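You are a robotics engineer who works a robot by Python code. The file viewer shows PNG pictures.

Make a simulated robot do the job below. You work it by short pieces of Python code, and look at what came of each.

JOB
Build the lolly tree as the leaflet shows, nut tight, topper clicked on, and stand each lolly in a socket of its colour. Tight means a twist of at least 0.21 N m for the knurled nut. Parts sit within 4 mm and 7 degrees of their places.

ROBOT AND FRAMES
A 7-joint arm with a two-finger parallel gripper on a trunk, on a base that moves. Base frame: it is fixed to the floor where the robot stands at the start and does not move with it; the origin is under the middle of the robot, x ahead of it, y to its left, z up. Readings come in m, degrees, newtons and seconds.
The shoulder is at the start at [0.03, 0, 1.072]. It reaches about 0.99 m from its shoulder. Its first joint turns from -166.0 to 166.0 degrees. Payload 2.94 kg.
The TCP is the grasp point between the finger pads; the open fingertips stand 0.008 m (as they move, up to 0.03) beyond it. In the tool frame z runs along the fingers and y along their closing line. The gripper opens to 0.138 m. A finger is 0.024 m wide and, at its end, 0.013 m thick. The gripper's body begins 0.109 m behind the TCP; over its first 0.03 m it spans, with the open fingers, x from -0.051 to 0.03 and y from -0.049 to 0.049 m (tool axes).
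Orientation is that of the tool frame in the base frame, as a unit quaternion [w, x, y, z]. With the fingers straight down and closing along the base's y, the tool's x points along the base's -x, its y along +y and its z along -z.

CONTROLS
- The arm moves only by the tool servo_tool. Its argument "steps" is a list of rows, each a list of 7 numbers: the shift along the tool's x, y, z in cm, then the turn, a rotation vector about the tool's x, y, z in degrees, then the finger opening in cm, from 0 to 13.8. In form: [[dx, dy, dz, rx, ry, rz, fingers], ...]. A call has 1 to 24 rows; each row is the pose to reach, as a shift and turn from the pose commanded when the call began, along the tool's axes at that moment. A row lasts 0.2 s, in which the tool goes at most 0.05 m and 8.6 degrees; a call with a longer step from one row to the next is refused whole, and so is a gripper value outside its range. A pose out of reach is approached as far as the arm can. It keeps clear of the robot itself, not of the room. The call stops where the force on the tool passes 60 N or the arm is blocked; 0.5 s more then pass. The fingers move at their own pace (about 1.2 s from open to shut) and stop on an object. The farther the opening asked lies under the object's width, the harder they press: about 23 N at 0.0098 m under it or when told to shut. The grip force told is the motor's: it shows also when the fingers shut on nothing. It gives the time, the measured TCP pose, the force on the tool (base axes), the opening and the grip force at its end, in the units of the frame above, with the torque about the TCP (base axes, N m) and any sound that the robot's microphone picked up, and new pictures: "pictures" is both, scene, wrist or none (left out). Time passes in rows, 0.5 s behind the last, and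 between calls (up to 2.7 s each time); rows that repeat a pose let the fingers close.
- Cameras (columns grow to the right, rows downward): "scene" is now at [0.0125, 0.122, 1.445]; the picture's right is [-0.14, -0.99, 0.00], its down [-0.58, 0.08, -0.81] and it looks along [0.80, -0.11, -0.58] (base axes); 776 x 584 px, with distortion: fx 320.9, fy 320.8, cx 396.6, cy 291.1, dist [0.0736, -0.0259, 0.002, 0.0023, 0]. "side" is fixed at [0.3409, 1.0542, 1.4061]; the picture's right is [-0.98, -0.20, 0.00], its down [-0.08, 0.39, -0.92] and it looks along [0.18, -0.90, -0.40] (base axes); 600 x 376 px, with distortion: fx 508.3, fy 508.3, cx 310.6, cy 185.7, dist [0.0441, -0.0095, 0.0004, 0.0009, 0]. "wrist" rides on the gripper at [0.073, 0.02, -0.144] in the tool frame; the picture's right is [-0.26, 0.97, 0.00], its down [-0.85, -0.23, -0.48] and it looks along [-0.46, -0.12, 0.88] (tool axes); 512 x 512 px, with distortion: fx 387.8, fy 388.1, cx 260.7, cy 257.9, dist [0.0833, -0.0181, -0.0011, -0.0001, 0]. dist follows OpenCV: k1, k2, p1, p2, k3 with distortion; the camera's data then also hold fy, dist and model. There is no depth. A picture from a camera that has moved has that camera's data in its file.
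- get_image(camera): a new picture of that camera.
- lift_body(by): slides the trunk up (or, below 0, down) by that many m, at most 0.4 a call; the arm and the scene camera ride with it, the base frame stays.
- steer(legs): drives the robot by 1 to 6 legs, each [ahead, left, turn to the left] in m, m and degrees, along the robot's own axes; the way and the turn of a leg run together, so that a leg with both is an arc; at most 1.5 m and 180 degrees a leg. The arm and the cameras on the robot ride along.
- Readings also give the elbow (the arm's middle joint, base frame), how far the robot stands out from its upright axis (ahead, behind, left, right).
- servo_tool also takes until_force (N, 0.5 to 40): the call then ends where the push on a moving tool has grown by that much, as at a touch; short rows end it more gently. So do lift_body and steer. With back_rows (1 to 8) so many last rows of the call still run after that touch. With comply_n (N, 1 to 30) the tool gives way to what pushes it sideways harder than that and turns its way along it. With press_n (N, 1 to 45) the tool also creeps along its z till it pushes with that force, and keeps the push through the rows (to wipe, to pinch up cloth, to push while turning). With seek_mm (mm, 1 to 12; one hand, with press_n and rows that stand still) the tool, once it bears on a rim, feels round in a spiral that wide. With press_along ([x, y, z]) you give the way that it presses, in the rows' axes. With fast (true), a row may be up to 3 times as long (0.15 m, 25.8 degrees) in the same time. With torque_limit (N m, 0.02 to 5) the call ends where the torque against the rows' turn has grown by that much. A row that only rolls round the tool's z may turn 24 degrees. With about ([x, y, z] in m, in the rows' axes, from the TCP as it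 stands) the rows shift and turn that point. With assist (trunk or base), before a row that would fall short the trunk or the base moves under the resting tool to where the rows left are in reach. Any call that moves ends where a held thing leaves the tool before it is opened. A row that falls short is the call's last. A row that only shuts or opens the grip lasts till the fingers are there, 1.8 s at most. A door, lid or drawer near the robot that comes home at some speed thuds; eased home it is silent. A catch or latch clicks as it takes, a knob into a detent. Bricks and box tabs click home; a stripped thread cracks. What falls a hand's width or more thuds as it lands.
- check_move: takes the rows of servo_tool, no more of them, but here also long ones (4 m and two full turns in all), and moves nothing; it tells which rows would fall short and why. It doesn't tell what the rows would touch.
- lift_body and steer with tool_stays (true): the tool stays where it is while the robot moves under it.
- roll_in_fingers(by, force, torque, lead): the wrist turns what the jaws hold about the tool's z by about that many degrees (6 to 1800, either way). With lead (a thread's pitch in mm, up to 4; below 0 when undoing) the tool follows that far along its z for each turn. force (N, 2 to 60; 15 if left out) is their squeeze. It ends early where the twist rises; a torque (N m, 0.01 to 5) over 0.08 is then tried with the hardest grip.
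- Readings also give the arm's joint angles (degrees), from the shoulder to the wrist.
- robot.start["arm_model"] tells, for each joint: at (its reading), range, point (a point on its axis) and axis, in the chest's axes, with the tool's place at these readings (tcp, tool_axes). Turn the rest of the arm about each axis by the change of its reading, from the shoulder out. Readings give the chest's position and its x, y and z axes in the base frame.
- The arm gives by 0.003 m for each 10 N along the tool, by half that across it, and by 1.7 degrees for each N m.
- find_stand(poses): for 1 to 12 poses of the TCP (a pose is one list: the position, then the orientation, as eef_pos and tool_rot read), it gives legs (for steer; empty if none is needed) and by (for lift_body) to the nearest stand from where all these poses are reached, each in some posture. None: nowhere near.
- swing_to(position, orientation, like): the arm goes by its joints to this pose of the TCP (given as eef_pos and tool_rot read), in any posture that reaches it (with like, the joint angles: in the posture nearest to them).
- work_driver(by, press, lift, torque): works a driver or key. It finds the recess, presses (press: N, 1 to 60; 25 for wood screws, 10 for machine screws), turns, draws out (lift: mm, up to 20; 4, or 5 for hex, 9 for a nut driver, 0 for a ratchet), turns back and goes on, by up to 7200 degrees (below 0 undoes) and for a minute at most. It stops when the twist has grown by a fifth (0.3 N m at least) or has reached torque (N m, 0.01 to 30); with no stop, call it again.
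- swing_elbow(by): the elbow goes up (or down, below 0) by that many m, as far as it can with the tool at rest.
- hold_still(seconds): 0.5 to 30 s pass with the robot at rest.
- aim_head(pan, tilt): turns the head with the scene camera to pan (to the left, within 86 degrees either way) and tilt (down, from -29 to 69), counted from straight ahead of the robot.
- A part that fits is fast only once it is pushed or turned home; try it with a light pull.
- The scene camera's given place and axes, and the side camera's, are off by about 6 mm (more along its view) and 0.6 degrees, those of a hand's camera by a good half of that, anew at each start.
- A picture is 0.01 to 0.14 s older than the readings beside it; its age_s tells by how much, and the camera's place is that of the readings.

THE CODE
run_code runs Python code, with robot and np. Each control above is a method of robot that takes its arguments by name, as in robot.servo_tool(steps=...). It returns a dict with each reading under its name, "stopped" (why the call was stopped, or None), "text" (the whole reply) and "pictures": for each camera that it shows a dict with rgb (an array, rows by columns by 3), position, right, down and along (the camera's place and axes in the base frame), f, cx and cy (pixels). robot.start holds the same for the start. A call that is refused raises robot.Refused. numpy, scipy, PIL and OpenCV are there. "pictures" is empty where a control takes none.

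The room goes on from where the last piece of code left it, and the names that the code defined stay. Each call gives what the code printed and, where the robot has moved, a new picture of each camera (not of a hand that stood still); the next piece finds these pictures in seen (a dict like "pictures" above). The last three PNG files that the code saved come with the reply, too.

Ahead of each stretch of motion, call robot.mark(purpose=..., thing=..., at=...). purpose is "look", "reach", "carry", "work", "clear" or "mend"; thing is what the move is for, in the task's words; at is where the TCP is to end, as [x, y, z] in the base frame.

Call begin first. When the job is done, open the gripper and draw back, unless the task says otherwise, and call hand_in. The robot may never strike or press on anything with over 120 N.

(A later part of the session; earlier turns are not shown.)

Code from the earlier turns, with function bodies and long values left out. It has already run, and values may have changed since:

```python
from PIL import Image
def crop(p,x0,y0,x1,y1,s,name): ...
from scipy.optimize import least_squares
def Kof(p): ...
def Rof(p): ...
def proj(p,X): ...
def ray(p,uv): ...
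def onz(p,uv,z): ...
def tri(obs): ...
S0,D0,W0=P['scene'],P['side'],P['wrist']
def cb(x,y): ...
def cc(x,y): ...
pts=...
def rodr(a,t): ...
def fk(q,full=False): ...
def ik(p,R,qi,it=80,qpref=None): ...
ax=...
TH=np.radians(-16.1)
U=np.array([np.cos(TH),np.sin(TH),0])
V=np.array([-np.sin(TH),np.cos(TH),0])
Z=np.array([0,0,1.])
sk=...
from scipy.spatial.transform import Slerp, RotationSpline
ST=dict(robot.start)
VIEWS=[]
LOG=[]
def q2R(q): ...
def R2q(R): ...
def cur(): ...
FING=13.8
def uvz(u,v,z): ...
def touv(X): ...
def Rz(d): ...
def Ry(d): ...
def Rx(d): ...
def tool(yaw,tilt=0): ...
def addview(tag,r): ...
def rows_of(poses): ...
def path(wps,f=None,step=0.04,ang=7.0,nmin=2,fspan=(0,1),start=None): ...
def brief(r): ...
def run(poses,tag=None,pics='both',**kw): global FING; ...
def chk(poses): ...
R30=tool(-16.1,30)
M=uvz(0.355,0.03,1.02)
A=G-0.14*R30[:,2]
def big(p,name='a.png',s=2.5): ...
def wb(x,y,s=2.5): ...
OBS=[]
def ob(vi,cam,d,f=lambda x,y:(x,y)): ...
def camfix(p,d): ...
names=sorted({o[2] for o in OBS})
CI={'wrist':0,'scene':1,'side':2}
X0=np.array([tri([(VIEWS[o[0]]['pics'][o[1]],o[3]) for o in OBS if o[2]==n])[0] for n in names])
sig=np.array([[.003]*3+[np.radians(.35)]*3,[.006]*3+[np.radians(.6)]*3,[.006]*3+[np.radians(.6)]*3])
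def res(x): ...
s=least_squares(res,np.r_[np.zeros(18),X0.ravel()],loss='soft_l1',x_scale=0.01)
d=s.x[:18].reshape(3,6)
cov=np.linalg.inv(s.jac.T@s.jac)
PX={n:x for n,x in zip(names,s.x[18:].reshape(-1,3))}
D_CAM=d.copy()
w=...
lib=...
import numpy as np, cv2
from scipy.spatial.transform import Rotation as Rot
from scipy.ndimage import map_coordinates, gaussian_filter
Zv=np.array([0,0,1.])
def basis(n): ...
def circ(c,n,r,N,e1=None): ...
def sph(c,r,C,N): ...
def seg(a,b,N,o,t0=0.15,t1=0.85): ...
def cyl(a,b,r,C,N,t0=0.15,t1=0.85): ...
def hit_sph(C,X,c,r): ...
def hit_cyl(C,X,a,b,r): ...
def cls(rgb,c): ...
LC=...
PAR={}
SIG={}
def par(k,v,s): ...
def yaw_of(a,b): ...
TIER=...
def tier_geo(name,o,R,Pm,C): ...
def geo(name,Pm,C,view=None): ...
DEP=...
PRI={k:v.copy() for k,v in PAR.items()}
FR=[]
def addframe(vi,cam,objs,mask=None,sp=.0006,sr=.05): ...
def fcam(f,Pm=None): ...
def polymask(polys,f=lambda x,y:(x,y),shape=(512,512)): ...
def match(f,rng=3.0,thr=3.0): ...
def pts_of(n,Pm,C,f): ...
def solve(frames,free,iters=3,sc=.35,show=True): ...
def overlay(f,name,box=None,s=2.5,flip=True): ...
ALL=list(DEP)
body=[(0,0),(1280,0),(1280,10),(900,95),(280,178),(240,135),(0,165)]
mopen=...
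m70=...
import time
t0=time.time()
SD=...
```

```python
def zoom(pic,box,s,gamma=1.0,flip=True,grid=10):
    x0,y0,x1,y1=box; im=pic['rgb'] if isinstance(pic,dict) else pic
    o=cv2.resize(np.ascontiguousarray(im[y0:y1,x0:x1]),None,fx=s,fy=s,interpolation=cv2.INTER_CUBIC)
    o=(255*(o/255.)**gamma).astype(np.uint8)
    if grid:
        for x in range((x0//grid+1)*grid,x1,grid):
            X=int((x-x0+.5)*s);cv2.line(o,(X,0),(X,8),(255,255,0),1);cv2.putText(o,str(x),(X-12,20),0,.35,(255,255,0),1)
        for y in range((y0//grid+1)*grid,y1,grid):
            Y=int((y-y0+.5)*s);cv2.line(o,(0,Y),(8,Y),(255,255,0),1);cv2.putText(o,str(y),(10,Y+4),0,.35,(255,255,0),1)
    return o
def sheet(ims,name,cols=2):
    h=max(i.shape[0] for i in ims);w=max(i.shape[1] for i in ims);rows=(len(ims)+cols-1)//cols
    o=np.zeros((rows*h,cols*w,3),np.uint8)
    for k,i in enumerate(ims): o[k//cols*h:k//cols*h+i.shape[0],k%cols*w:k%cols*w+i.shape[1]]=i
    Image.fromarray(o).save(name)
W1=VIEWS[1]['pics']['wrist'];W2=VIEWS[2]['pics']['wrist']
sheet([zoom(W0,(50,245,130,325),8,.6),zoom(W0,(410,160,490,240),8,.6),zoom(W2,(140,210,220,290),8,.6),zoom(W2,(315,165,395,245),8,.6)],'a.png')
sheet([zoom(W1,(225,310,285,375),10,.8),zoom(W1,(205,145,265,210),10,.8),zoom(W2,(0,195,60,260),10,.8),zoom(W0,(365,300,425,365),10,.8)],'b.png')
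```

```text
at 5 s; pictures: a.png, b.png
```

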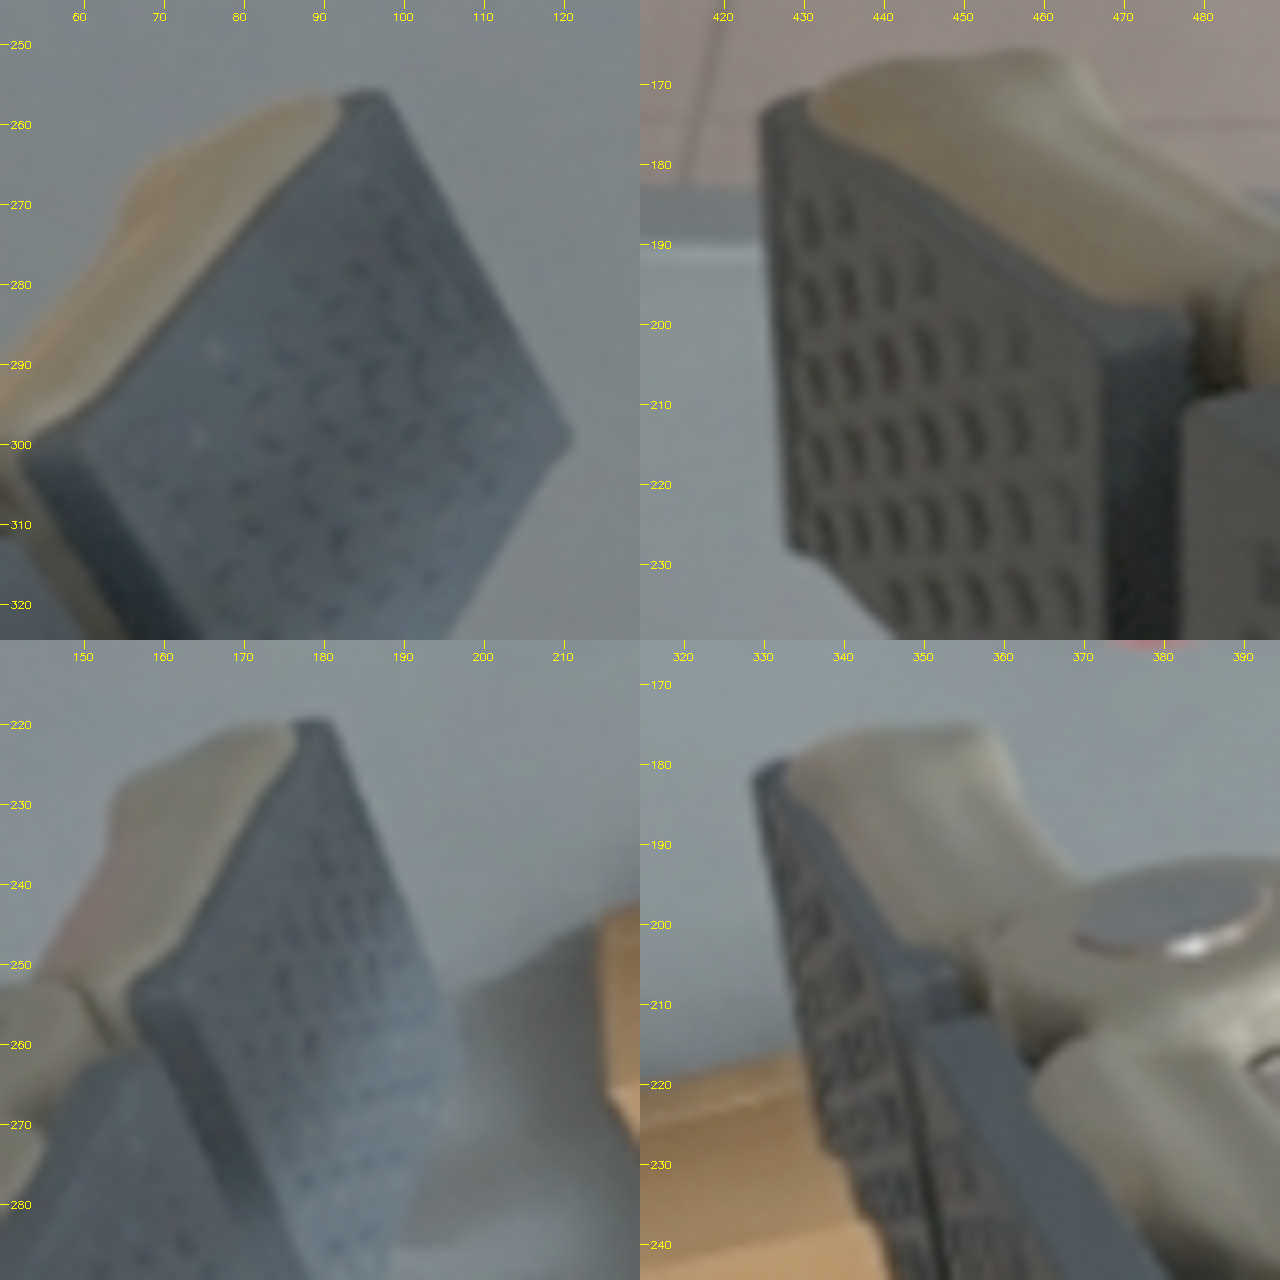

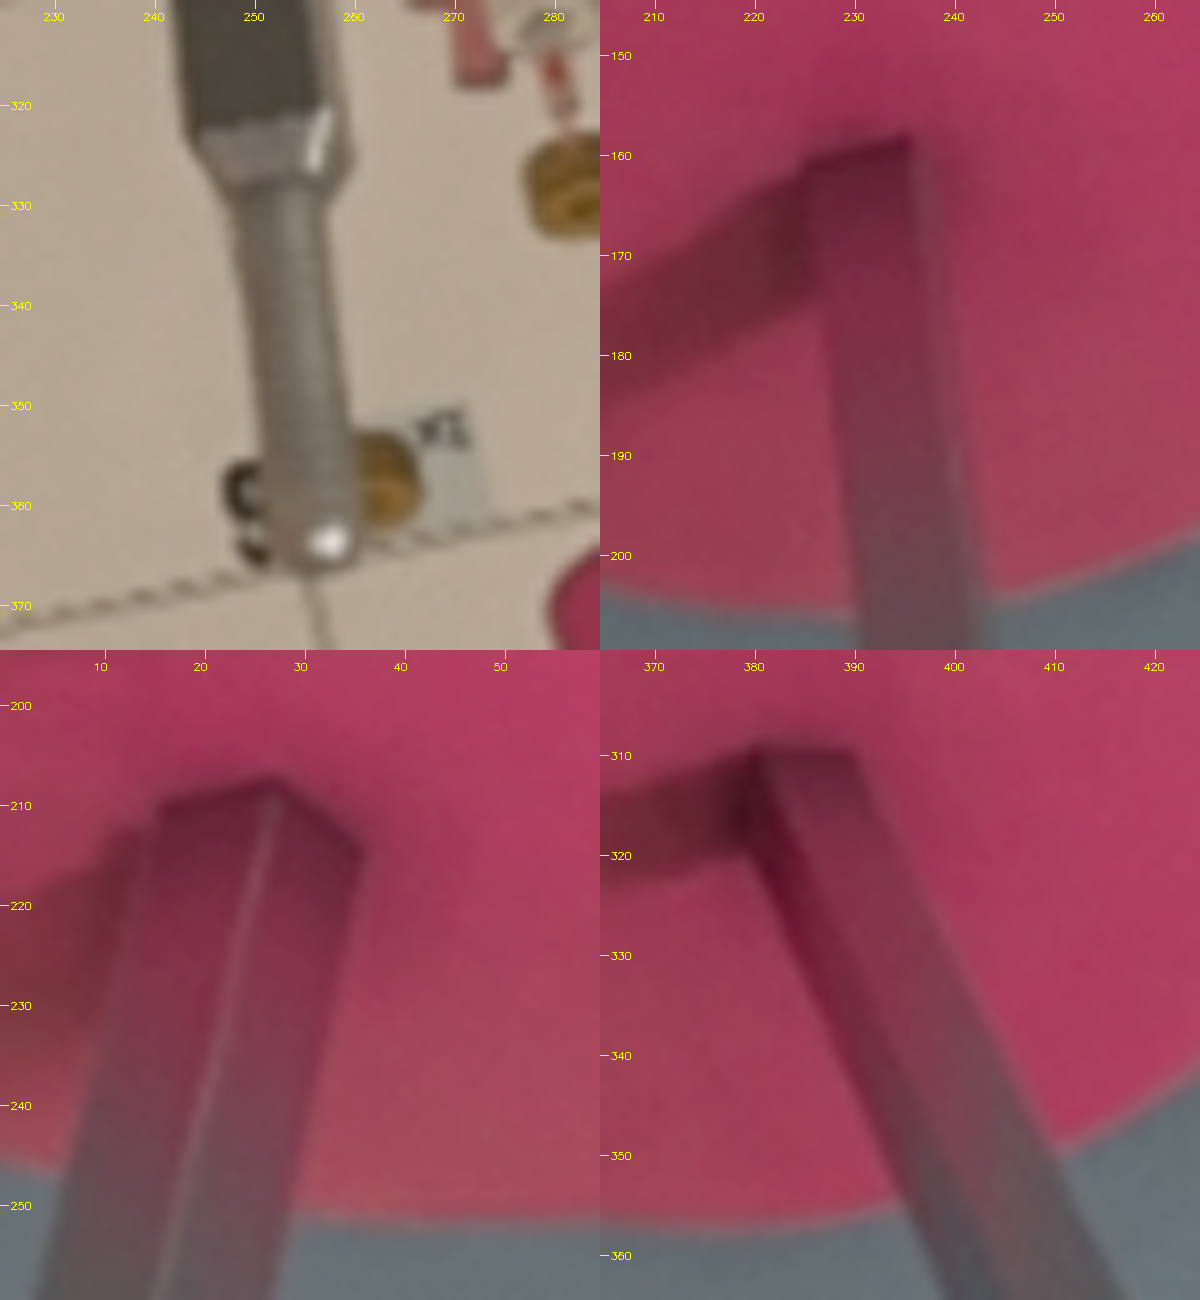

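```python
MOUNT_R=np.mean([Rof(v['pics']['wrist'])@v['R'] for v in VIEWS],0);Uu,_,Vt=np.linalg.svd(MOUNT_R);MOUNT_R=Uu@Vt
print(MOUNT_R)
MOUNT_P=np.array([.073,.02,-.144])
def toolcam(d=None,P0=None):
    c={k:W0[k] for k in('f','fy','cx','cy','dist')};c.update(position=MOUNT_P if P0 is None else P0,right=MOUNT_R[0],down=MOUNT_R[1],along=MOUNT_R[2])
    return camfix(c,PAR['cam_wrist'] if d is None else d)
fo=[(.1377,1,-1,(97.6,255.7)),(.1377,-1,-1,(121.4,299.3)),(.1377,1,1,(424.3,173.5)),(.1377,-1,1,(427.8,228.0)),(.0694,1,-1,(180.7,219.3)),(.0694,-1,-1,(196.3,259)),(.0694,1,1,(328.4,181.2)),(.0694,-1,1,(337.0,228))]
def rf(x):
    c=toolcam(np.r_[x[:3],PAR['cam_wrist'][3:]]);o=[]
    for g,sx,sy,uv in fo: o.append(proj(c,[sx*x[3],sy*(g/2+x[6]),x[4] if g>.1 else x[5]])[0]-uv)
    return np.r_[np.concatenate(o),(x[4]-.008)/.0005,(x[3]-.012)/.001,x[6]/.0005,x[:3]/.003]
s=least_squares(rf,[0,0,0,.012,.008,.025,0],x_scale=.001);print(s.x*1000,rf(s.x),np.sqrt(np.diag(np.linalg.inv(s.jac.T@s.jac)))*1000);print(toolcam(np.r_[s.x[:3],PAR['cam_wrist'][3:]])['position'])
# pole yaw from the three vertical edges in view 2
f=FR[2];cam=fcam(f);o=np.array([*PAR['base'][:2],0]);vd=o-cam['position'];vd[2]=0;Dh=np.linalg.norm(vd);vd/=Dh;lat=np.cross(Z,vd)
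def unwrap(f,o,zs,w=.014):
    cam=fcam(f);vd=o-cam['position'];vd[2]=0;vd/=np.linalg.norm(vd);lat=np.cross(Z,vd);ls=np.arange(-w,w,.0001)
    X=o[None,None]+ls[None,:,None]*lat+zs[:,None,None]*Z;uv=proj(cam,X.reshape(-1,3)).reshape(len(zs),len(ls),2)
    im=np.stack([map_coordinates(f['pic']['rgb'][...,c].astype(float),[uv[...,1],uv[...,0]],order=3,mode='nearest') for c in range(3)],-1)
    return ls,im,np.degrees(np.arctan2(vd[1],vd[0]))
import matplotlib;matplotlib.use('Agg');import matplotlib.pyplot as plt
fig,ax=plt.subplots(3,1,figsize=(12,12))
for a,(fi,z0,z1) in zip(ax,[(2,.815,.87),(1,.93,.98),(0,.86,.95)]):
    ls,im,az=unwrap(FR[fi],o,np.linspace(z0,z1,60));m=im.mean(0)
    for c,k in enumerate('rgb'): a.plot(ls*1000,m[:,c],k)
    a.set_title('az %.2f'%az);a.set_xticks(range(-14,15));a.grid()
plt.savefig('a.png')
```

```text
[[-0.2628  0.9649  0.0009]
 [-0.8492 -0.2308 -0.4749]
 [-0.4581 -0.1255  0.88  ]]
[ 0.836   0.1581  2.8113 11.6985  7.9333 28.3017  0.4778] [-0.1616  0.1848 -0.5331 -0.3289 -0.1881  0.4153 -0.2124 -0.5224  0.1553 -0.4542  1.3716  1.7355 -0.1522 -0.2081 -0.0307 -0.749  -0.1333 -0.3015
  0.9555  0.2787  0.0527  0.9371] [0.1558 0.31   1.1175 0.1846 0.4938 0.9249 0.3586]
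[ 0.0714  0.0204 -0.1416]
Traceback (most recent call last):
  File "code11", line 21, in <module>
    import matplotlib;matplotlib.use('Agg');import matplotlib.pyplot as plt
    ^^^^^^^^^^^^^^^^^
ModuleNotFoundError: No module named 'matplotlib'
at 5 s; pictures: none, as the robot has not moved
```

```python
def unwrap(f,o,zs,w=.014):
    cam=fcam(f);vd=o-cam['position'];vd[2]=0;vd/=np.linalg.norm(vd);lat=np.cross(Z,vd);ls=np.arange(-w,w,.0001)
    X=o[None,None]+ls[None,:,None]*lat+zs[:,None,None]*Z;uv=proj(cam,X.reshape(-1,3)).reshape(len(zs),len(ls),2)
    im=np.stack([map_coordinates(f['pic']['rgb'][...,c].astype(float),[uv[...,1],uv[...,0]],order=3,mode='nearest') for c in range(3)],-1)
    return ls,im,np.degrees(np.arctan2(vd[1],vd[0]))
def plot(x,ys,title='',W=1200,H=330,xt=None):
    o=np.full((H,W,3),255,np.uint8);ys=np.atleast_2d(ys);lo,hi=ys.min(),ys.max()+1e-9
    fx=lambda v:((v-x[0])/(x[-1]-x[0])*(W-20)+10)
    for t in (xt if xt is not None else range(int(np.ceil(x[0])),int(x[-1])+1)):
        cv2.line(o,(int(fx(t)),0),(int(fx(t)),H),(215,215,215),1);cv2.putText(o,str(t),(int(fx(t))-8,H-5),0,.4,(0,0,0),1)
    for y,c in zip(ys,[(255,0,0),(0,160,0),(0,0,255),(0,0,0)]): cv2.polylines(o,[np.c_[fx(x),H-20-(y-lo)/(hi-lo)*(H-40)].astype(np.int32)],False,c,1,cv2.LINE_AA)
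    cv2.putText(o,title,(10,15),0,.5,(0,0,0),1);return o
ims=[]
for fi,z0,z1 in [(2,.815,.87),(1,.93,.98),(0,.86,.95)]:
    ls,im,az=unwrap(FR[fi],o,np.linspace(z0,z1,60));ims.append(plot(ls*1000,im.mean(0).T,'az %.2f'%az))
    g=np.linalg.norm(np.gradient(im.mean(0),axis=0),axis=1);pk=[i for i in range(1,len(g)-1) if g[i]>g[i-1] and g[i]>g[i+1] and g[i]>.08*g.max()];print(az,ls[pk]*1000,g[pk])
sheet(ims,'a.png',1)
```

```text
-61.83015461206261 [-8.2 -1.7 -0.3  0.8  6.8  8.3] [1.8429 0.2475 2.7895 2.141  0.3178 2.9782]
-27.849763321886325 [-12.9 -10.6  -8.9  -6.9   4.7   6.8  13.6] [ 1.1467  2.1599  2.535  10.7689  5.528   4.4941  1.2768]
12.312443434512303 [-8.  -5.2 -2.1  7.8] [2.1756 0.3992 0.7996 2.1117]
at 5 s; pictures: a.png
```

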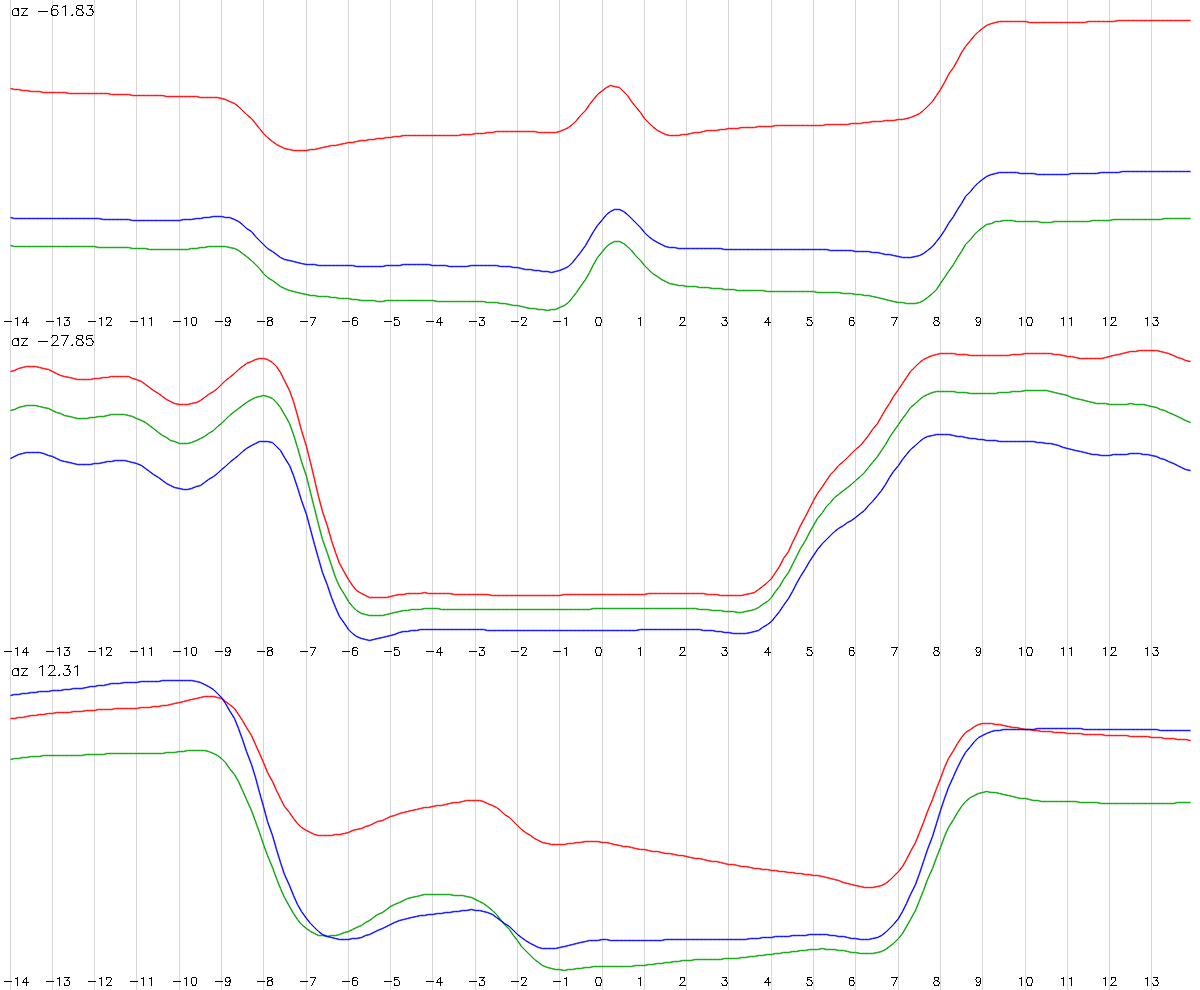

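```python
def camtcp(w):
    R=Rof(w).T@MOUNT_R; return w['position']-R@MOUNT_P,R
T=[camtcp(v['pics']['wrist']) for v in VIEWS]
Cp,CR=T[0]
for i,(tp,tR) in enumerate([(M,R30),(A,R30)]):
    v=VIEWS[i];dp=v['R'].T@(tp-v['p']);dR=v['R'].T@tR
    Cp=Cp+CR@dp;CR=CR@dR
    print('cmd',Cp,'cam-cmd',(T[i+1][0]-Cp)*1000,np.degrees(Rot.from_matrix(T[i+1][1]@CR.T).as_rotvec()),'meas-cmd',(VIEWS[i+1]['p']-Cp)*1000,np.degrees(Rot.from_matrix(VIEWS[i+1]['R']@CR.T).as_rotvec()))
PRI['cam_wrist'][:3]=[.0008,.00016,.0025];SIG['cam_wrist'][:3]=[.0003,.0004,.001]
PAR['base'][2]=PRI['base'][2]=np.radians(-17.8);SIG['base'][2]=.005
for rng,sc in((1.5,.35),(1.5,.35)):
    for f in FR: match(f,rng)
    SD=solve(FR,list(PAR),2,sc)
for k in PAR:
    if k not in LC: print(k,PAR[k]*1000,'+-',SD[k]*1000)
def height_on_axis(cam,uv,xy):
    d=ray(cam,uv);C=cam['position'];t=((np.array(xy)-C[:2])@d[:2])/(d[:2]@d[:2]);return C[2]+t*d[2]
c1=fcam(FR[1])
print('stud top',height_on_axis(c1,(256,366.5),PAR['base'][:2]),'shoulder',height_on_axis(c1,(249.5,321.8),PAR['base'][:2]-.006*U[:2]),height_on_axis(c1,(251.5,327.5),PAR['base'][:2]-.004*U[:2]))
```

```text
cmd [ 0.3489 -0.0703  1.0208] cam-cmd [ 1.5236 -0.8394  3.1119] [-0.0679  0.2602 -0.0418] meas-cmd [-0.0921 -0.3349  0.9592] [ 0.0415  0.2965 -0.0016]
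cmd [0.4485 0.0999 0.9777] cam-cmd [-1.5773  1.1294  0.9331] [ 0.0412 -0.0788 -0.1099] meas-cmd [-2.015   1.4801 -2.376 ] [-0.0831 -0.1452 -0.1108]
n 4108 median|r| 0.167 >1px 0.045
n 4107 median|r| 0.167 >1px 0.045
zt [783.5549] +- [0.9247]
rl [12.6352] +- [0.0432]
big [ 513.6121   76.313     0.0001 -302.4226] +- [0.79   0.6686 0.01   1.6922]
big_d [ 65.4841   7.3327  15.8553  73.9543   6.2157  66.3686  32.9933 500.824 ] +- [0.1693 0.3276 0.0588 0.2368 0.0783 0.1495 0.1926 5.4571]
green [  766.7845   209.2844    -0.0001 -3587.2478] +- [1.164  1.0069 0.01   3.6585]
green_d [ 48.6644   7.5228  15.9007  74.2788   6.2035  47.5676  33.4205 403.9754] +- [ 0.2399  0.3822  0.1061  0.2455  0.1774  0.2606  0.3344 15.2909]
red [612.7381 190.7084   0.      81.4502] +- [0.949  0.8393 0.01   2.7492]
red_d [ 37.7491   7.3545  15.8727  41.2273   6.2356  35.2659  35.234  280.245 ] +- [0.1579 0.3583 0.0794 0.2072 0.1009 0.1421 0.2196 9.7502]
rs [7.226] +- [0.0314]
base [ 489.8647 -152.8279 -312.2316] +- [0.7695 0.6638 4.6943]
base_d [ 74.6352  16.8982   2.7869   5.8549 205.0041   3.771  237.0005] +- [ 0.1907  0.4553  0.5038  0.0341 10.      0.1143 10.    ]
nut [624.0066  48.7637] +- [0.9168 0.7634]
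nut_d [14.7991 13.4777] +- [0.1094 0.2765]
top [ 364.8718 -285.375 ] +- [0.8006 0.7162]
top_d [17.7524 28.6514 10.7869] +- [0.0683 0.3141 0.1578]
cam_wrist [ 0.8181  0.2276  1.8068 -6.3852 -0.9426 -2.1265] +- [0.2965 0.3862 0.8272 1.051  1.2522 1.1116]
cam_scene [ -0.5231   4.0388 -14.1031 -12.411   15.0344   0.9219] +- [1.0374 1.1364 1.3129 1.3525 1.4386 1.1211]
cam_side [ 5.4007 -0.9931  0.7907 -1.9353 -2.0246  5.6566] +- [2.0179 1.3982 2.4232 1.0706 1.5998 0.9337]
v0wrist [ 0.6494  0.3708  0.124  -0.4608  0.1707 -0.318 ] +- [0.5181 0.5011 0.4836 0.7699 0.7635 0.7337]
v1wrist [-0.1632 -0.1465 -0.3625  0.7881 -0.5977  1.0189] +- [0.3947 0.4065 0.381  0.6612 0.6494 0.5934]
v2wrist [-0.4138 -0.0722 -0.011  -0.4576  0.4077 -0.7444] +- [0.4795 0.4345 0.4374 0.6564 0.6704 0.6183]
v0scene [-0.  0. -0. -0.  0.  0.] +- [0.001 0.001 0.001 0.001 0.001 0.001]
v0side [ 0. -0.  0. -0. -0.  0.] +- [0.001 0.001 0.001 0.001 0.001 0.001]
stud top 1.0226076825075858 shoulder 0.9882459640318629 0.9924646870364062
at 5 s; pictures: none, as the robot has not moved
```

```python
CUR=[None]
def cur(): return CUR[0]
def setcur_from(f):
    c=camfix(f['pic'],PAR[f['key']]);CUR[0]=camtcp(c)
setcur_from(FR[2])
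CMD=[(Cp,CR)];TRK=[]
def run(poses,tag='',pics='both',**kw):
    global FING
    rows=rows_of(poses)
    r=robot.servo_tool(steps=rows,pictures=pics,**kw)
    after(r,tag,rows); FING=poses[-1][2]
    return r
def after(r,tag,rows=None):
    ST.update(r); LOG.append({k:v for k,v in r.items() if k!='pictures'}); brief(r)
    pics=dict(r['pictures'])
    for c in('wrist','side','scene'):
        if c not in pics: pics[c]=robot.get_image(camera=c)['pictures'][c]
    r['pictures']=pics;v=addview(tag,r);v['rows']=rows
    p0,R0=cur();tp,tR=camtcp(pics['wrist']);CUR[0]=(tp,tR)
    if rows is not None:
        l=np.array(rows[-1]);ep=p0+R0@l[:3]/100;eR=R0@Rot.from_rotvec(np.radians(l[3:6])).as_matrix();v['aim']=(ep,eR)
        print('  view',len(VIEWS)-1,'camTCP',tp,'cam-aim mm',((tp-ep)*1000).round(1),'deg',np.degrees(Rot.from_matrix(tR@eR.T).as_rotvec()).round(2),'meas-cam',((v['p']-tp)*1000).round(1))
    else: print('  view',len(VIEWS)-1,'camTCP',tp)
def ok(poses):
    t=robot.check_move(steps=rows_of(poses))['text']
    if 'every row is in reach' not in t: print(t); return False
    return True
zt=PAR['zt'][0]
Rg=tool(np.degrees(PAR['big'][3]),30)
Gp=np.array([*PAR['big'][:2],zt+.074-.020]);G=Gp-.011*Rg[:,2]
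robot.mark(purpose='reach',thing='big tier',at=list(G))
pp=path([(G,Rg)],f=5.4,step=.03)
if ok(pp): r=run(pp,'G_big')
big(r['pictures']['wrist'])
```

```text
t 7.1 pos [0.5089 0.0774 0.8468] uvz [0.4675 0.2155 0.8468] F [-0.4, 0.1, 0.0] T [0.0, -0.01, -0.05] gap 0.0537 gf 0.1 q [-40.3, 27.7, -24.8, 128.5, -72.5, 6.6, 108.7] stopped None
  | joints allow a turn about the tool's z of: [210.0, -290.0]
  view 3 camTCP [0.5102 0.0768 0.8475] cam-aim mm [ 1.8 -1.2  0.4] deg [0.19 0.27 0.26] meas-cam [-1.3  0.6 -0.7]
at 7 s; pictures: scene, wrist, side, a.png
```

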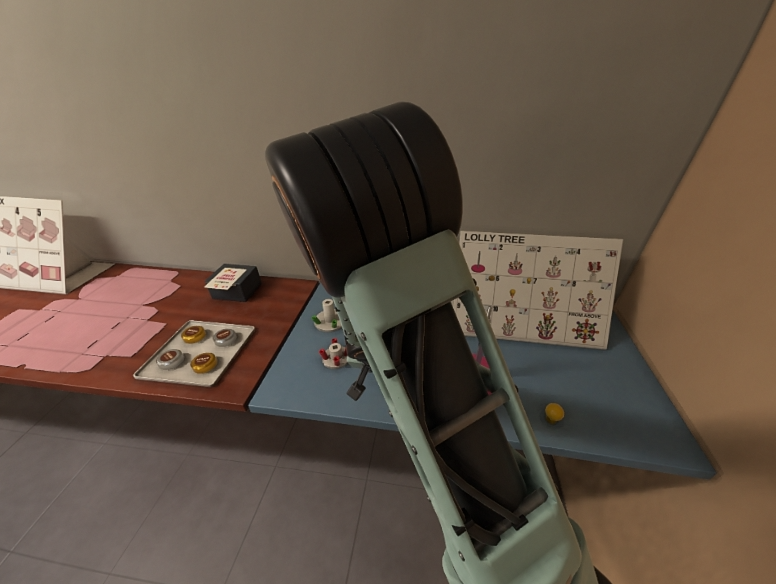

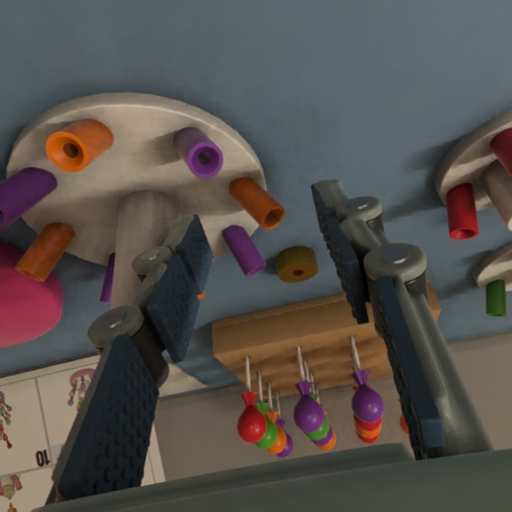

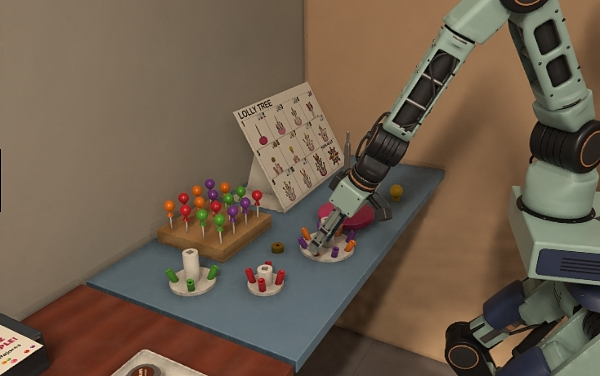

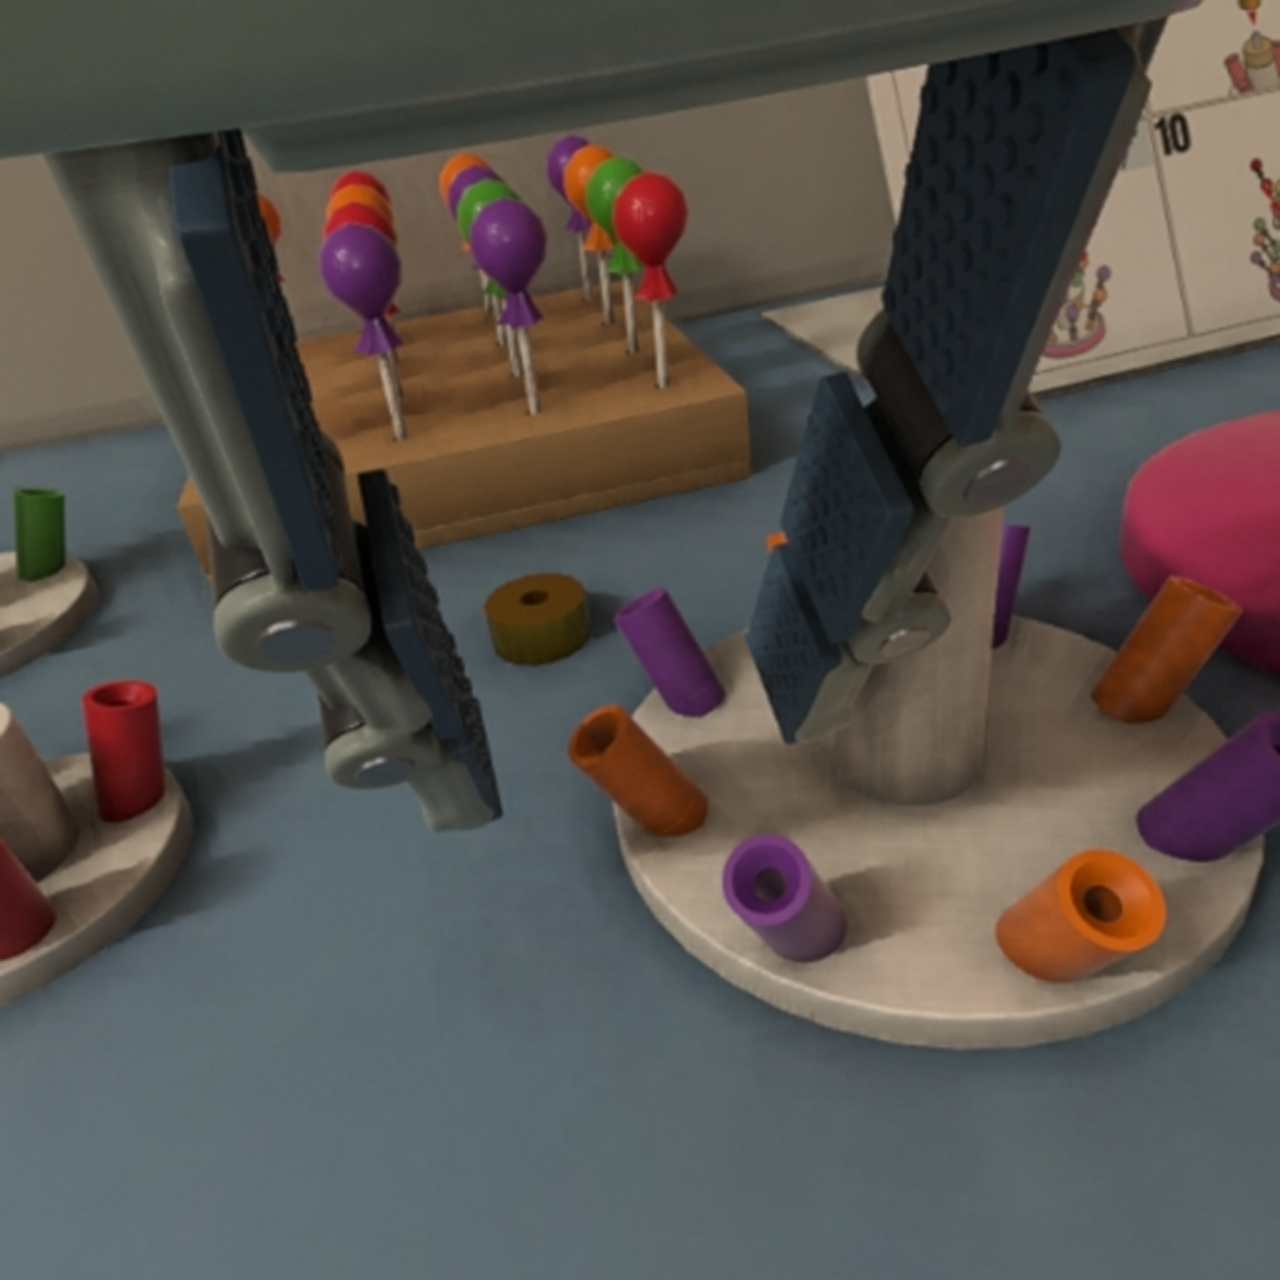

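```python
for row in VIEWS[3]['rows']: print(row)
print(LOG[-1]['text'])
for p,R,f in pp: print(touv(p),f)
W3=VIEWS[3]['pics']['wrist'];c3=camfix(W3,PAR['cam_wrist'])
for n,uv in dict(oF=(1111,902),pFL=(768,873),oL=(599,733),oR=(1203,597),pBL=(643,605)).items(): print(n,touv(onz(c3,wb(*uv),zt+.033)))
print(touv(np.r_[PAR['big'][:2],0]))
# joint-space straight line between the two postures
qa,qb=np.radians(VIEWS[2]['q']),np.radians(VIEWS[3]['q'])
for t in np.linspace(0,1,6):
    p,R=fk(qa+(qb-qa)*t);print(t,touv(p+[0,0,1.0712]))
sheet([zoom(VIEWS[2]['pics']['side'],(230,150,410,300),4),zoom(VIEWS[3]['pics']['side'],(230,150,410,300),4)],'a.png')
```

```text
[0.0964, -0.0474, 1.4142, 0.0623, 0.0372, 0.093, 6.8456]
[0.2717, -0.1336, 3.9854, 0.1757, 0.1048, 0.2621, 6.5649]
[0.447, -0.2198, 6.5566, 0.289, 0.1724, 0.4313, 6.2842]
[0.6223, -0.3059, 9.1278, 0.4023, 0.24, 0.6004, 6.0035]
[0.7977, -0.3921, 11.6991, 0.5156, 0.3076, 0.7695, 5.7228]
[0.9379, -0.4611, 13.7561, 0.6063, 0.3616, 0.9048, 5.4982]
[0.9993, -0.4912, 14.656, 0.646, 0.3853, 0.964, 5.4]
t: 7.1
eef_pos: [0.5089, 0.0774, 0.8468]
tool_rot: [0.253, 0.145, 0.956, -0.038]
ft_force: [-0.4, 0.1, 0.0]
torque: [0.0, -0.01, -0.05]
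finger_gap: 0.0537
grasp_force: 0.1
joint angles: [-40.3, 27.7, -24.8, 128.5, -72.5, 6.6, 108.7]
elbow: [0.1899, 0.1164, 1.3745]
joints allow a turn about the tool's z of: [210.0, -290.0]
trunk travel left (down, up): [-0.292, 0.162]
robot x, y, heading: [0.0002, 0.0016, -0.1]
stands out: [0.545, 0.283, 0.283, 0.283]
chest position: [0.0003, -0.0006, 1.0717]
chest axes: [[1.0, 0.0, 0.0], [0.0, 1.0, 0.0001], [0.0, -0.0001, 1.0]]
head pan, tilt: [-8.0, 35.8]
[0.4076 0.2202 0.9659] 6.84561403508772
[0.4191 0.2194 0.9428] 6.564912280701755
[0.4306 0.2185 0.9197] 6.28421052631579
[0.4421 0.2177 0.8967] 6.003508771929825
[0.4536 0.2168 0.8736] 5.72280701754386
[0.4628 0.2162 0.8552] 5.498245614035088
[0.4668 0.2159 0.8471] 5.4
oF [0.4208 0.1586 0.8166]
pFL [0.4432 0.2028 0.8166]
oL [0.4897 0.2205 0.8166]
oR [0.4834 0.0916 0.8166]
pBL [0.5338 0.1994 0.8166]
[0.4723 0.2158 0.    ]
0.0 [0.4007 0.222  0.9755]
0.2 [0.4218 0.224  0.9521]
0.4 [0.4392 0.2248 0.9269]
0.6000000000000001 [0.4528 0.224  0.9004]
0.8 [0.4625 0.2211 0.873 ]
1.0 [0.4684 0.2155 0.8453]
Traceback (most recent call last):
  File "code15", line 12, in <module>
    sheet([zoom(VIEWS[2]['pics']['side'],(230,150,410,300),4),zoom(VIEWS[3]['pics']['side'],(230,150,410,300),4)],'a.png')
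                ~~~~~~~~~~~~~~~~^^^^^^^^
KeyError: 'side'
at 7 s; pictures: none, as the robot has not moved
```

```python
CH=np.array([0.0003,-0.0005,1.0712])
def simq(poses,q=None):
    q=np.radians(ST['joint angles']) if q is None else np.radians(q);out=[]
    for w in poses:
        q,e=ik(w[0]-CH,w[1],q);out.append(np.r_[np.degrees(q),e*1000])
    return np.array(out)
print(simq(pp,VIEWS[2]['q']).round(0))
# refit the tier in the new view
BIG0=PAR['big'].copy()
def retire(name,new):
    """freeze an object's old place under a new name for the old frames"""
    for f in FR:
        if name in f['objs']: f['objs'][f['objs'].index(name)]=new;f['m'].pop(name,None)
    par(new,PAR[name],SIG[name]);PRI[new]=PRI[name].copy();ALIAS[new]=name;DEP[new]=[new if p==name else p for p in DEP[name]]
ALIAS={};_geo=geo
def geo(name,Pm,C,view=None):
    if name in ALIAS: return _geo(ALIAS[name],{**Pm,ALIAS[name]:Pm[name]},C,view)
    return _geo(name,Pm,C,view)
retire('big','big@0')
PAR['big'][:2]=uvz(.4865,.156,0)[:2];PAR['big'][3]-=np.radians(1.5);PRI['big']=PAR['big'].copy()
m54=polymask([body,[(45,150),(245,128),(345,475),(390,470),(490,730),(502,822),(428,833),(325,785),(305,675),(212,640),(205,530)],[(925,55),(1165,15),(1150,100),(1035,395),(1063,450),(950,620),(830,735),(788,748),(745,640),(778,530),(822,375),(858,345),(885,290)]],wb)
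f3=addframe(3,'wrist',ALL,m54)
for rng,sc in((5,2),(3,1),(2,.5)):
    match(f3,rng);solve([f3],['big',f3['key']],2,sc)
for rng,sc in((2,.4),(1.5,.35)):
    for f in FR: match(f,rng)
    SD=solve(FR,list(PAR),2,sc)
for k in PAR:
    if k not in LC: print(k,PAR[k]*1000,'+-',SD[k]*1000)
overlay(f3,'a.png');setcur_from(f3)
zt=PAR['zt'][0]
for yaw in(10,25,40,55):
    Rg=tool(yaw,30);Gp=np.array([*PAR['big'][:2],zt+.054]);G=Gp-.011*Rg[:,2];p0,R0=cur()
    S=np.array([*PAR['base'][:2],zt+.017+.054])-.011*Rg[:,2]
    ws=[(p0-.07*R0[:,2],R0),(G-.09*Rg[:,2],Rg),(G,Rg),(G+Z*.1,Rg),(S+Z*.25,Rg),(S+Z*.12,Rg),(S,Rg)]
    print(yaw);print(simq(ws).round(0))
```

```text
[[-31.   3.  -6. 133. -45.  28.  79.   0.]
 [-31.   7.  -7. 133. -50.  24.  84.   0.]
 [-31.  12.  -9. 132. -55.  20.  89.   0.]
 [-32.  16. -12. 132. -62.  17.  96.   0.]
 [-34.  21. -15. 131. -68.  13. 103.   0.]
 [-37.  25. -20. 129. -74.  10. 110.   0.]
 [-38.  27. -22. 129. -77.   8. 113.   0.]]
n 373 median|r| 0.222 >1px 0.051
n 387 median|r| 0.244 >1px 0.057
n 384 median|r| 0.215 >1px 0.047
n 4526 median|r| 0.169 >1px 0.06
n 4491 median|r| 0.168 >1px 0.044
zt [782.4766] +- [0.7836]
rl [12.692] +- [0.0376]
big [ 511.8196   12.5346    0.     -320.7723] +- [0.7051 0.5905 0.01   1.68  ]
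big_d [ 65.5295   7.6077  15.9003  74.3344   6.2278  66.3709  33.2466 495.3328] +- [0.1406 0.219  0.053  0.1911 0.0783 0.1267 0.1384 4.0017]
green [  767.5693   209.9197    -0.0001 -3588.3908] +- [1.0032 0.8838 0.01   3.3233]
green_d [ 48.6648   7.6821  15.9283  74.5353   6.2162  47.9055  33.8098 409.7186] +- [ 0.2109  0.3534  0.105   0.2203  0.1776  0.194   0.2541 10.9716]
red [613.1961 191.2898  -0.0001  81.5065] +- [0.8396 0.7286 0.01   2.5931]
red_d [ 37.8021   7.5563  15.8322  41.5244   6.2425  35.3292  35.4245 278.0666] +- [0.136  0.2578 0.0691 0.1794 0.1006 0.1137 0.1679 7.1194]
rs [7.2691] +- [0.0247]
base [ 490.2613 -152.9558 -312.462 ] +- [0.7137 0.615  4.687 ]
base_d [ 74.8479  17.0336   2.9565   5.8648 204.988    3.792  236.9938] +- [ 0.1654  0.3907  0.4565  0.0333  9.9999  0.1148 10.    ]
nut [624.5124  49.1432] +- [0.8058 0.6811]
nut_d [14.7892 13.772 ] +- [0.0873 0.1901]
top [ 364.9578 -285.785 ] +- [0.7699 0.661 ]
top_d [17.7948 28.8006 10.7808] +- [0.0657 0.3053 0.1553]
cam_wrist [ 0.8036  0.2169  1.6213 -5.8519 -1.3554 -1.7153] +- [0.2961 0.3858 0.8156 0.8727 1.169  0.999 ]
cam_scene [ -0.8863   3.9616 -14.854  -12.664   15.0235   0.8633] +- [1.0153 1.107  1.2493 1.2653 1.3681 1.0637]
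cam_side [ 5.3296 -0.8302 -1.3445 -2.336  -2.3545  5.3412] +- [1.8898 1.2671 2.1112 0.9597 1.5099 0.857 ]
v0wrist [ 0.5293  0.3527  0.1073 -0.4123  0.1109 -0.4036] +- [0.5033 0.4938 0.4784 0.7587 0.7521 0.7195]
v1wrist [-0.1038 -0.3094 -0.2477  0.7829 -0.206   0.6234] +- [0.3619 0.3744 0.3496 0.6199 0.5948 0.528 ]
v2wrist [-0.0625 -0.4789  0.2317 -0.636   0.9673 -1.1793] +- [0.3913 0.3628 0.3581 0.5806 0.5989 0.535 ]
v0scene [-0.  0. -0. -0.  0.  0.] +- [0.001 0.001 0.001 0.001 0.001 0.001]
v0side [ 0. -0. -0. -0. -0.  0.] +- [0.001 0.001 0.001 0.001 0.001 0.001]
big@0 [ 513.8984   76.6852    0.0002 -302.1434] +- [0.7199 0.595  0.01   1.5978]
v3wrist [-0.3484  0.5635 -0.4076  0.146  -0.8998  0.9245] +- [0.388  0.3886 0.3922 0.6187 0.6508 0.5508]
10
[[-28.  13.  -7. 132. -58.  20.  92.   0.]
 [ 67.  13.  67. 139. -44.   8.  29.   0.]
 [ -2.  23.  -5. 134. -51. -10.  41.   0.]
 [ 60.  17.  64. 130. -41.  15.  27.   0.]
 [109.  33. 105. 111. -28.  50.  -7.   0.]
 [ 98.  32.  85. 124. -36.  29.  -4.   0.]
 [ 73.  33.  52. 129. -49.   8.   5.   0.]]
25
[[ -28.   13.   -7.  132.  -58.   20.   92.    0.]
 [  40.   10.   30.  136. -132.  -17.   99.    0.]
 [  41.   30.   38.  131. -126.    1.   90.    0.]
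 [  21.   10.   14.  128. -140.  -21.  113.    0.]
 [  33.    3.    1.  106. -150.  -58.  109.    0.]
 [  34.   11.    2.  119. -140.  -40.   93.    0.]
 [  40.   26.    8.  124. -121.  -25.   69.    0.]]
40
[[ -28.   13.   -7.  132.  -58.   20.   92.    0.]
 [  41.   14.   25.  129. -136.  -28.   86.    0.]
 [  37.   30.   29.  126. -131.  -13.   80.    0.]
 [  27.   14.   17.  123. -140.  -30.   96.    0.]
 [  40.    8.    6.  100. -149.  -67.   95.    0.]
 [  41.   16.    7.  112. -143.  -49.   82.    0.]
 [  43.   29.   10.  117. -134.  -34.   67.    0.]]
55
[[ -28.   13.   -7.  132.  -58.   20.   92.    0.]
 [  41.   20.   24.  121. -144.  -38.   78.    0.]
 [  37.   32.   26.  120. -142.  -24.   76.    0.]
 [  34.   19.   22.  117. -146.  -39.   86.    0.]
 [  47.   14.   14.   92. -152.  -75.   84.    0.]
 [  47.   21.   14.  105. -150.  -57.   74.    0.]
 [  48.   34.   15.  110. -147.  -42.   65.    0.]]
at 7 s; pictures: a.png
```

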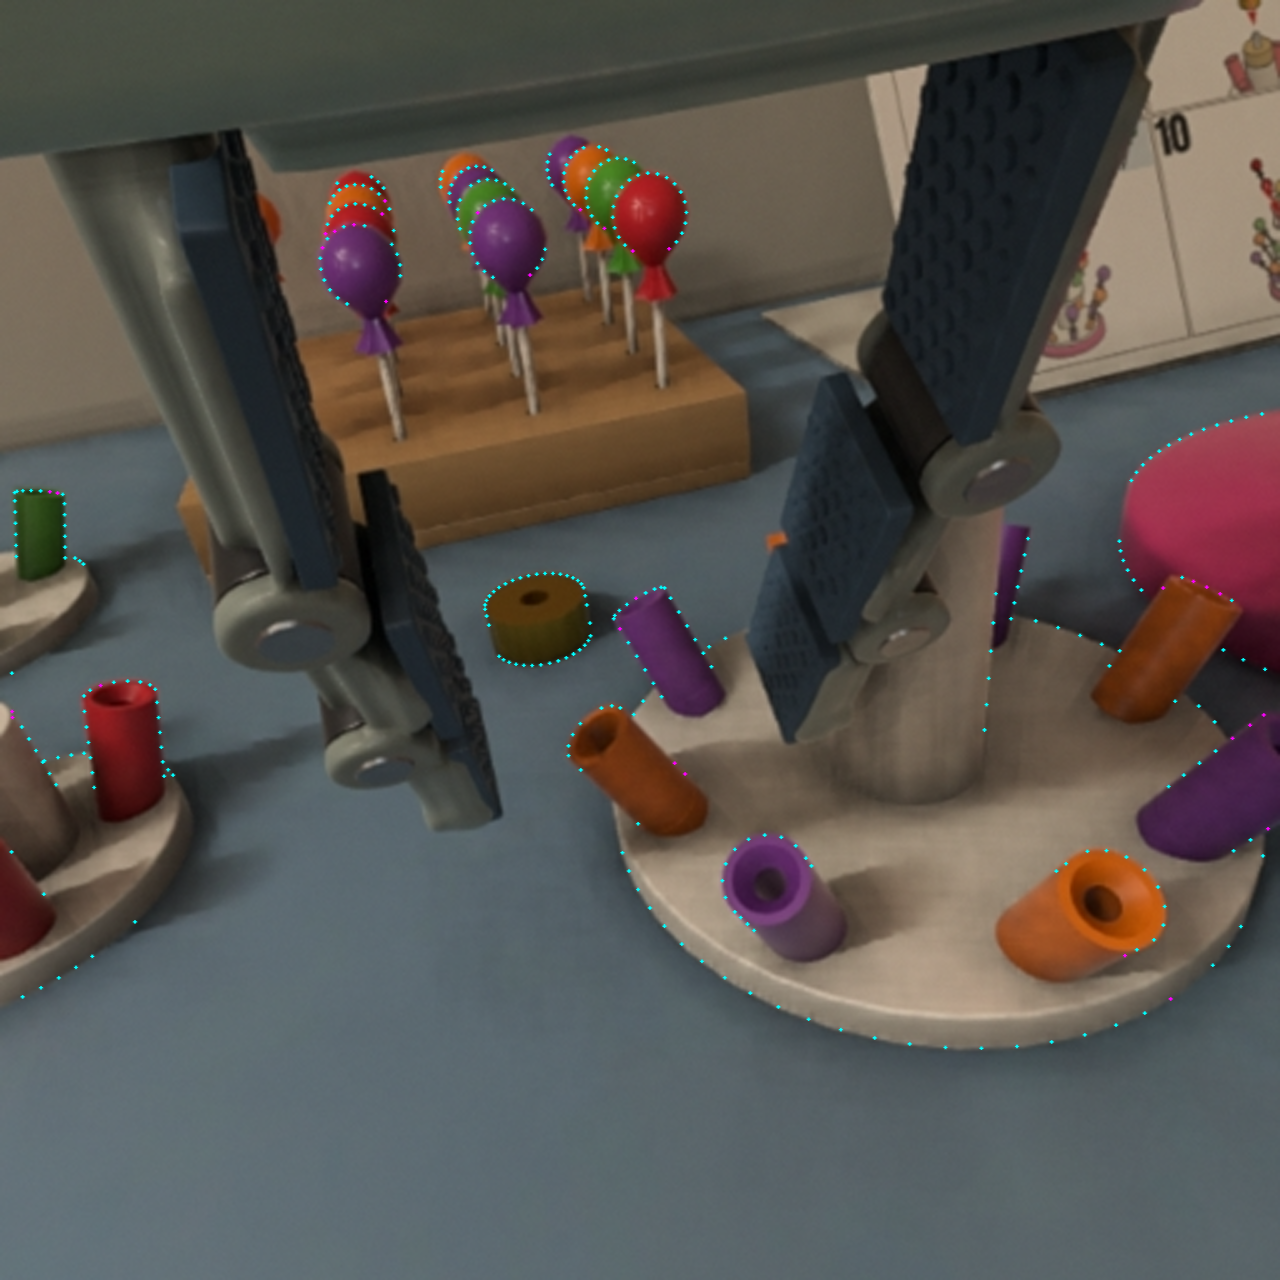

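```python
def dense(ws,start=None,n=8):
    out=[];p0,R0=cur() if start is None else start
    for p,R in ws:
        sl=Slerp([0,1],Rot.from_matrix([R0,R]))
        for t in np.linspace(0,1,n+1)[1:]: out.append((p0+(p-p0)*t,sl(t).as_matrix()))
        p0,R0=p,R
    return out
for yaw in(-18,-35,-48):
    Rg=tool(yaw,30);Gp=np.array([*PAR['big'][:2],zt+.054]);G=Gp-.011*Rg[:,2];p0,R0=cur()
    S=np.array([*PAR['base'][:2],zt+.017+.054])-.011*Rg[:,2]
    ws=[(p0-.07*R0[:,2],R0),(G-.075*Rg[:,2],Rg),(G,Rg),(G+Z*.1,Rg),(S+Z*.25,Rg),(S+Z*.12,Rg),(S,Rg)]
    print(yaw);print(simq(dense(ws))[7::8].round(0))
    print(robot.check_move(steps=rows_of([(p,R,5.4) for p,R in ws]))['text'])
```

```text
-18
[[ -32.   13.  -11.  132.  -56.   19.   90.    0.]
 [ -26.   10.  -15.  136.  -60.   14.   86.    0.]
 [ -52.   33.  -48.  132.  -74.   -9.  108.    0.]
 [ -76.   32.  -80.  129. -124.  -24.  156.    0.]
 [ -77.   22. -111.  115. -144.  -48.  149.    0.]
 [ -52.   15.  -77.  128. -137.  -24.  141.    0.]
 [ -14.   24.  -36.  133.  -72.  -14.   77.    0.]]
every row is in reach
-35
[[-32.  13. -11. 132. -56.  19.  90.   0.]
 [-32.  15. -14. 130. -52.  26.  99.   0.]
 [-33.  28. -21. 127. -63.  15. 110.   0.]
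 [-23.  13.  -9. 124. -44.  30.  85.   0.]
 [ -6.  -4. -17. 113. -19.  44.  34.   0.]
 [ -6.   6. -18. 126. -26.  22.  45.   0.]
 [-17.  24. -32. 132. -36.  -0.  62.   0.]]
every row is in reach
-48
[[-32.  13. -11. 132. -56.  19.  90.   0.]
 [-33.  19. -13. 123. -44.  35. 106.   0.]
 [-32.  30. -17. 122. -50.  25. 111.   0.]
 [-27.  17. -11. 119. -40.  38.  95.   0.]
 [-12.  -1. -19. 110. -26.  50.  54.   0.]
 [-11.   8. -20. 123. -34.  30.  67.   0.]
 [-20.  26. -31. 129. -48.   9.  89.   0.]]
every row is in reach
at 7 s; pictures: scene, wrist, side
```

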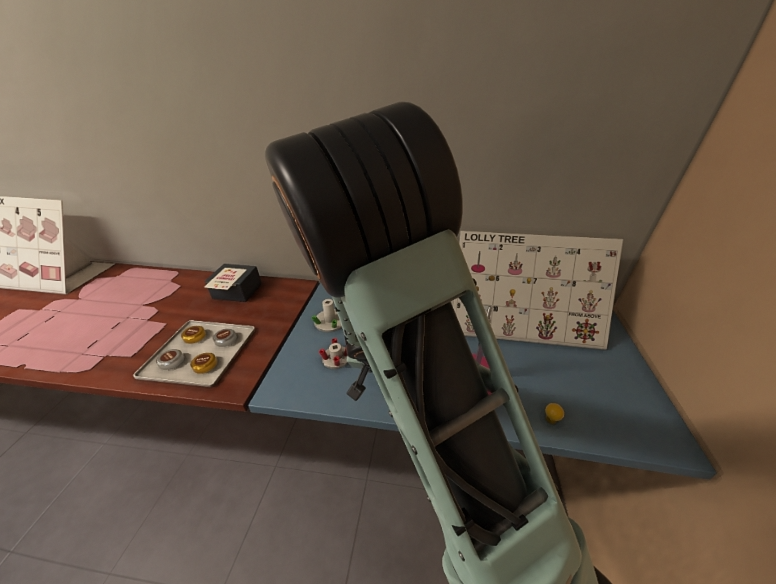

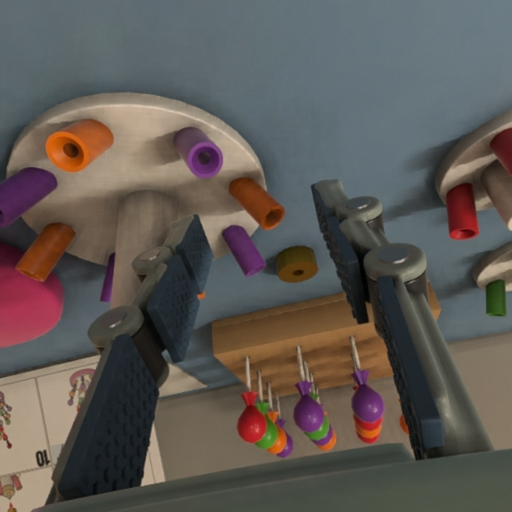

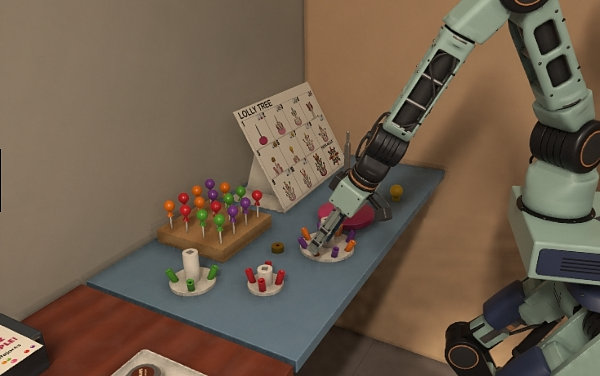

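```python
Rg=tool(-55,30);Gp=np.array([*PAR['big'][:2],zt+.054]);G=Gp-.011*Rg[:,2];p0,R0=cur()
robot.mark(purpose='mend',thing='big tier',at=list(G))
pp=path([(p0-.06*R0[:,2]+.004*V,R0),(G-.07*Rg[:,2],Rg)],f=5.6,step=.022,ang=6)
if ok(pp): r=run(pp,'A2_big')
big(r['pictures']['wrist'])
```

```text
t 9.8 pos [0.4872 0.0474 0.9043] uvz [0.4549 0.1806 0.9043] F [0.3, 0.2, 0.0] T [-0.03, 0.04, -0.01] gap 0.0559 gf 0.1 q [-35.3, 23.1, -14.4, 119.2, -40.6, 38.8, 109.8] stopped None
  | joints allow a turn about the tool's z of: [150.0, -300.0]
  view 4 camTCP [0.4898 0.0477 0.9048] cam-aim mm [ 1.2  2.  -1.8] deg [-0.42 -0.21 -0.15] meas-cam [-2.6 -0.3 -0.5]
at 10 s; pictures: scene, wrist, side, a.png
```

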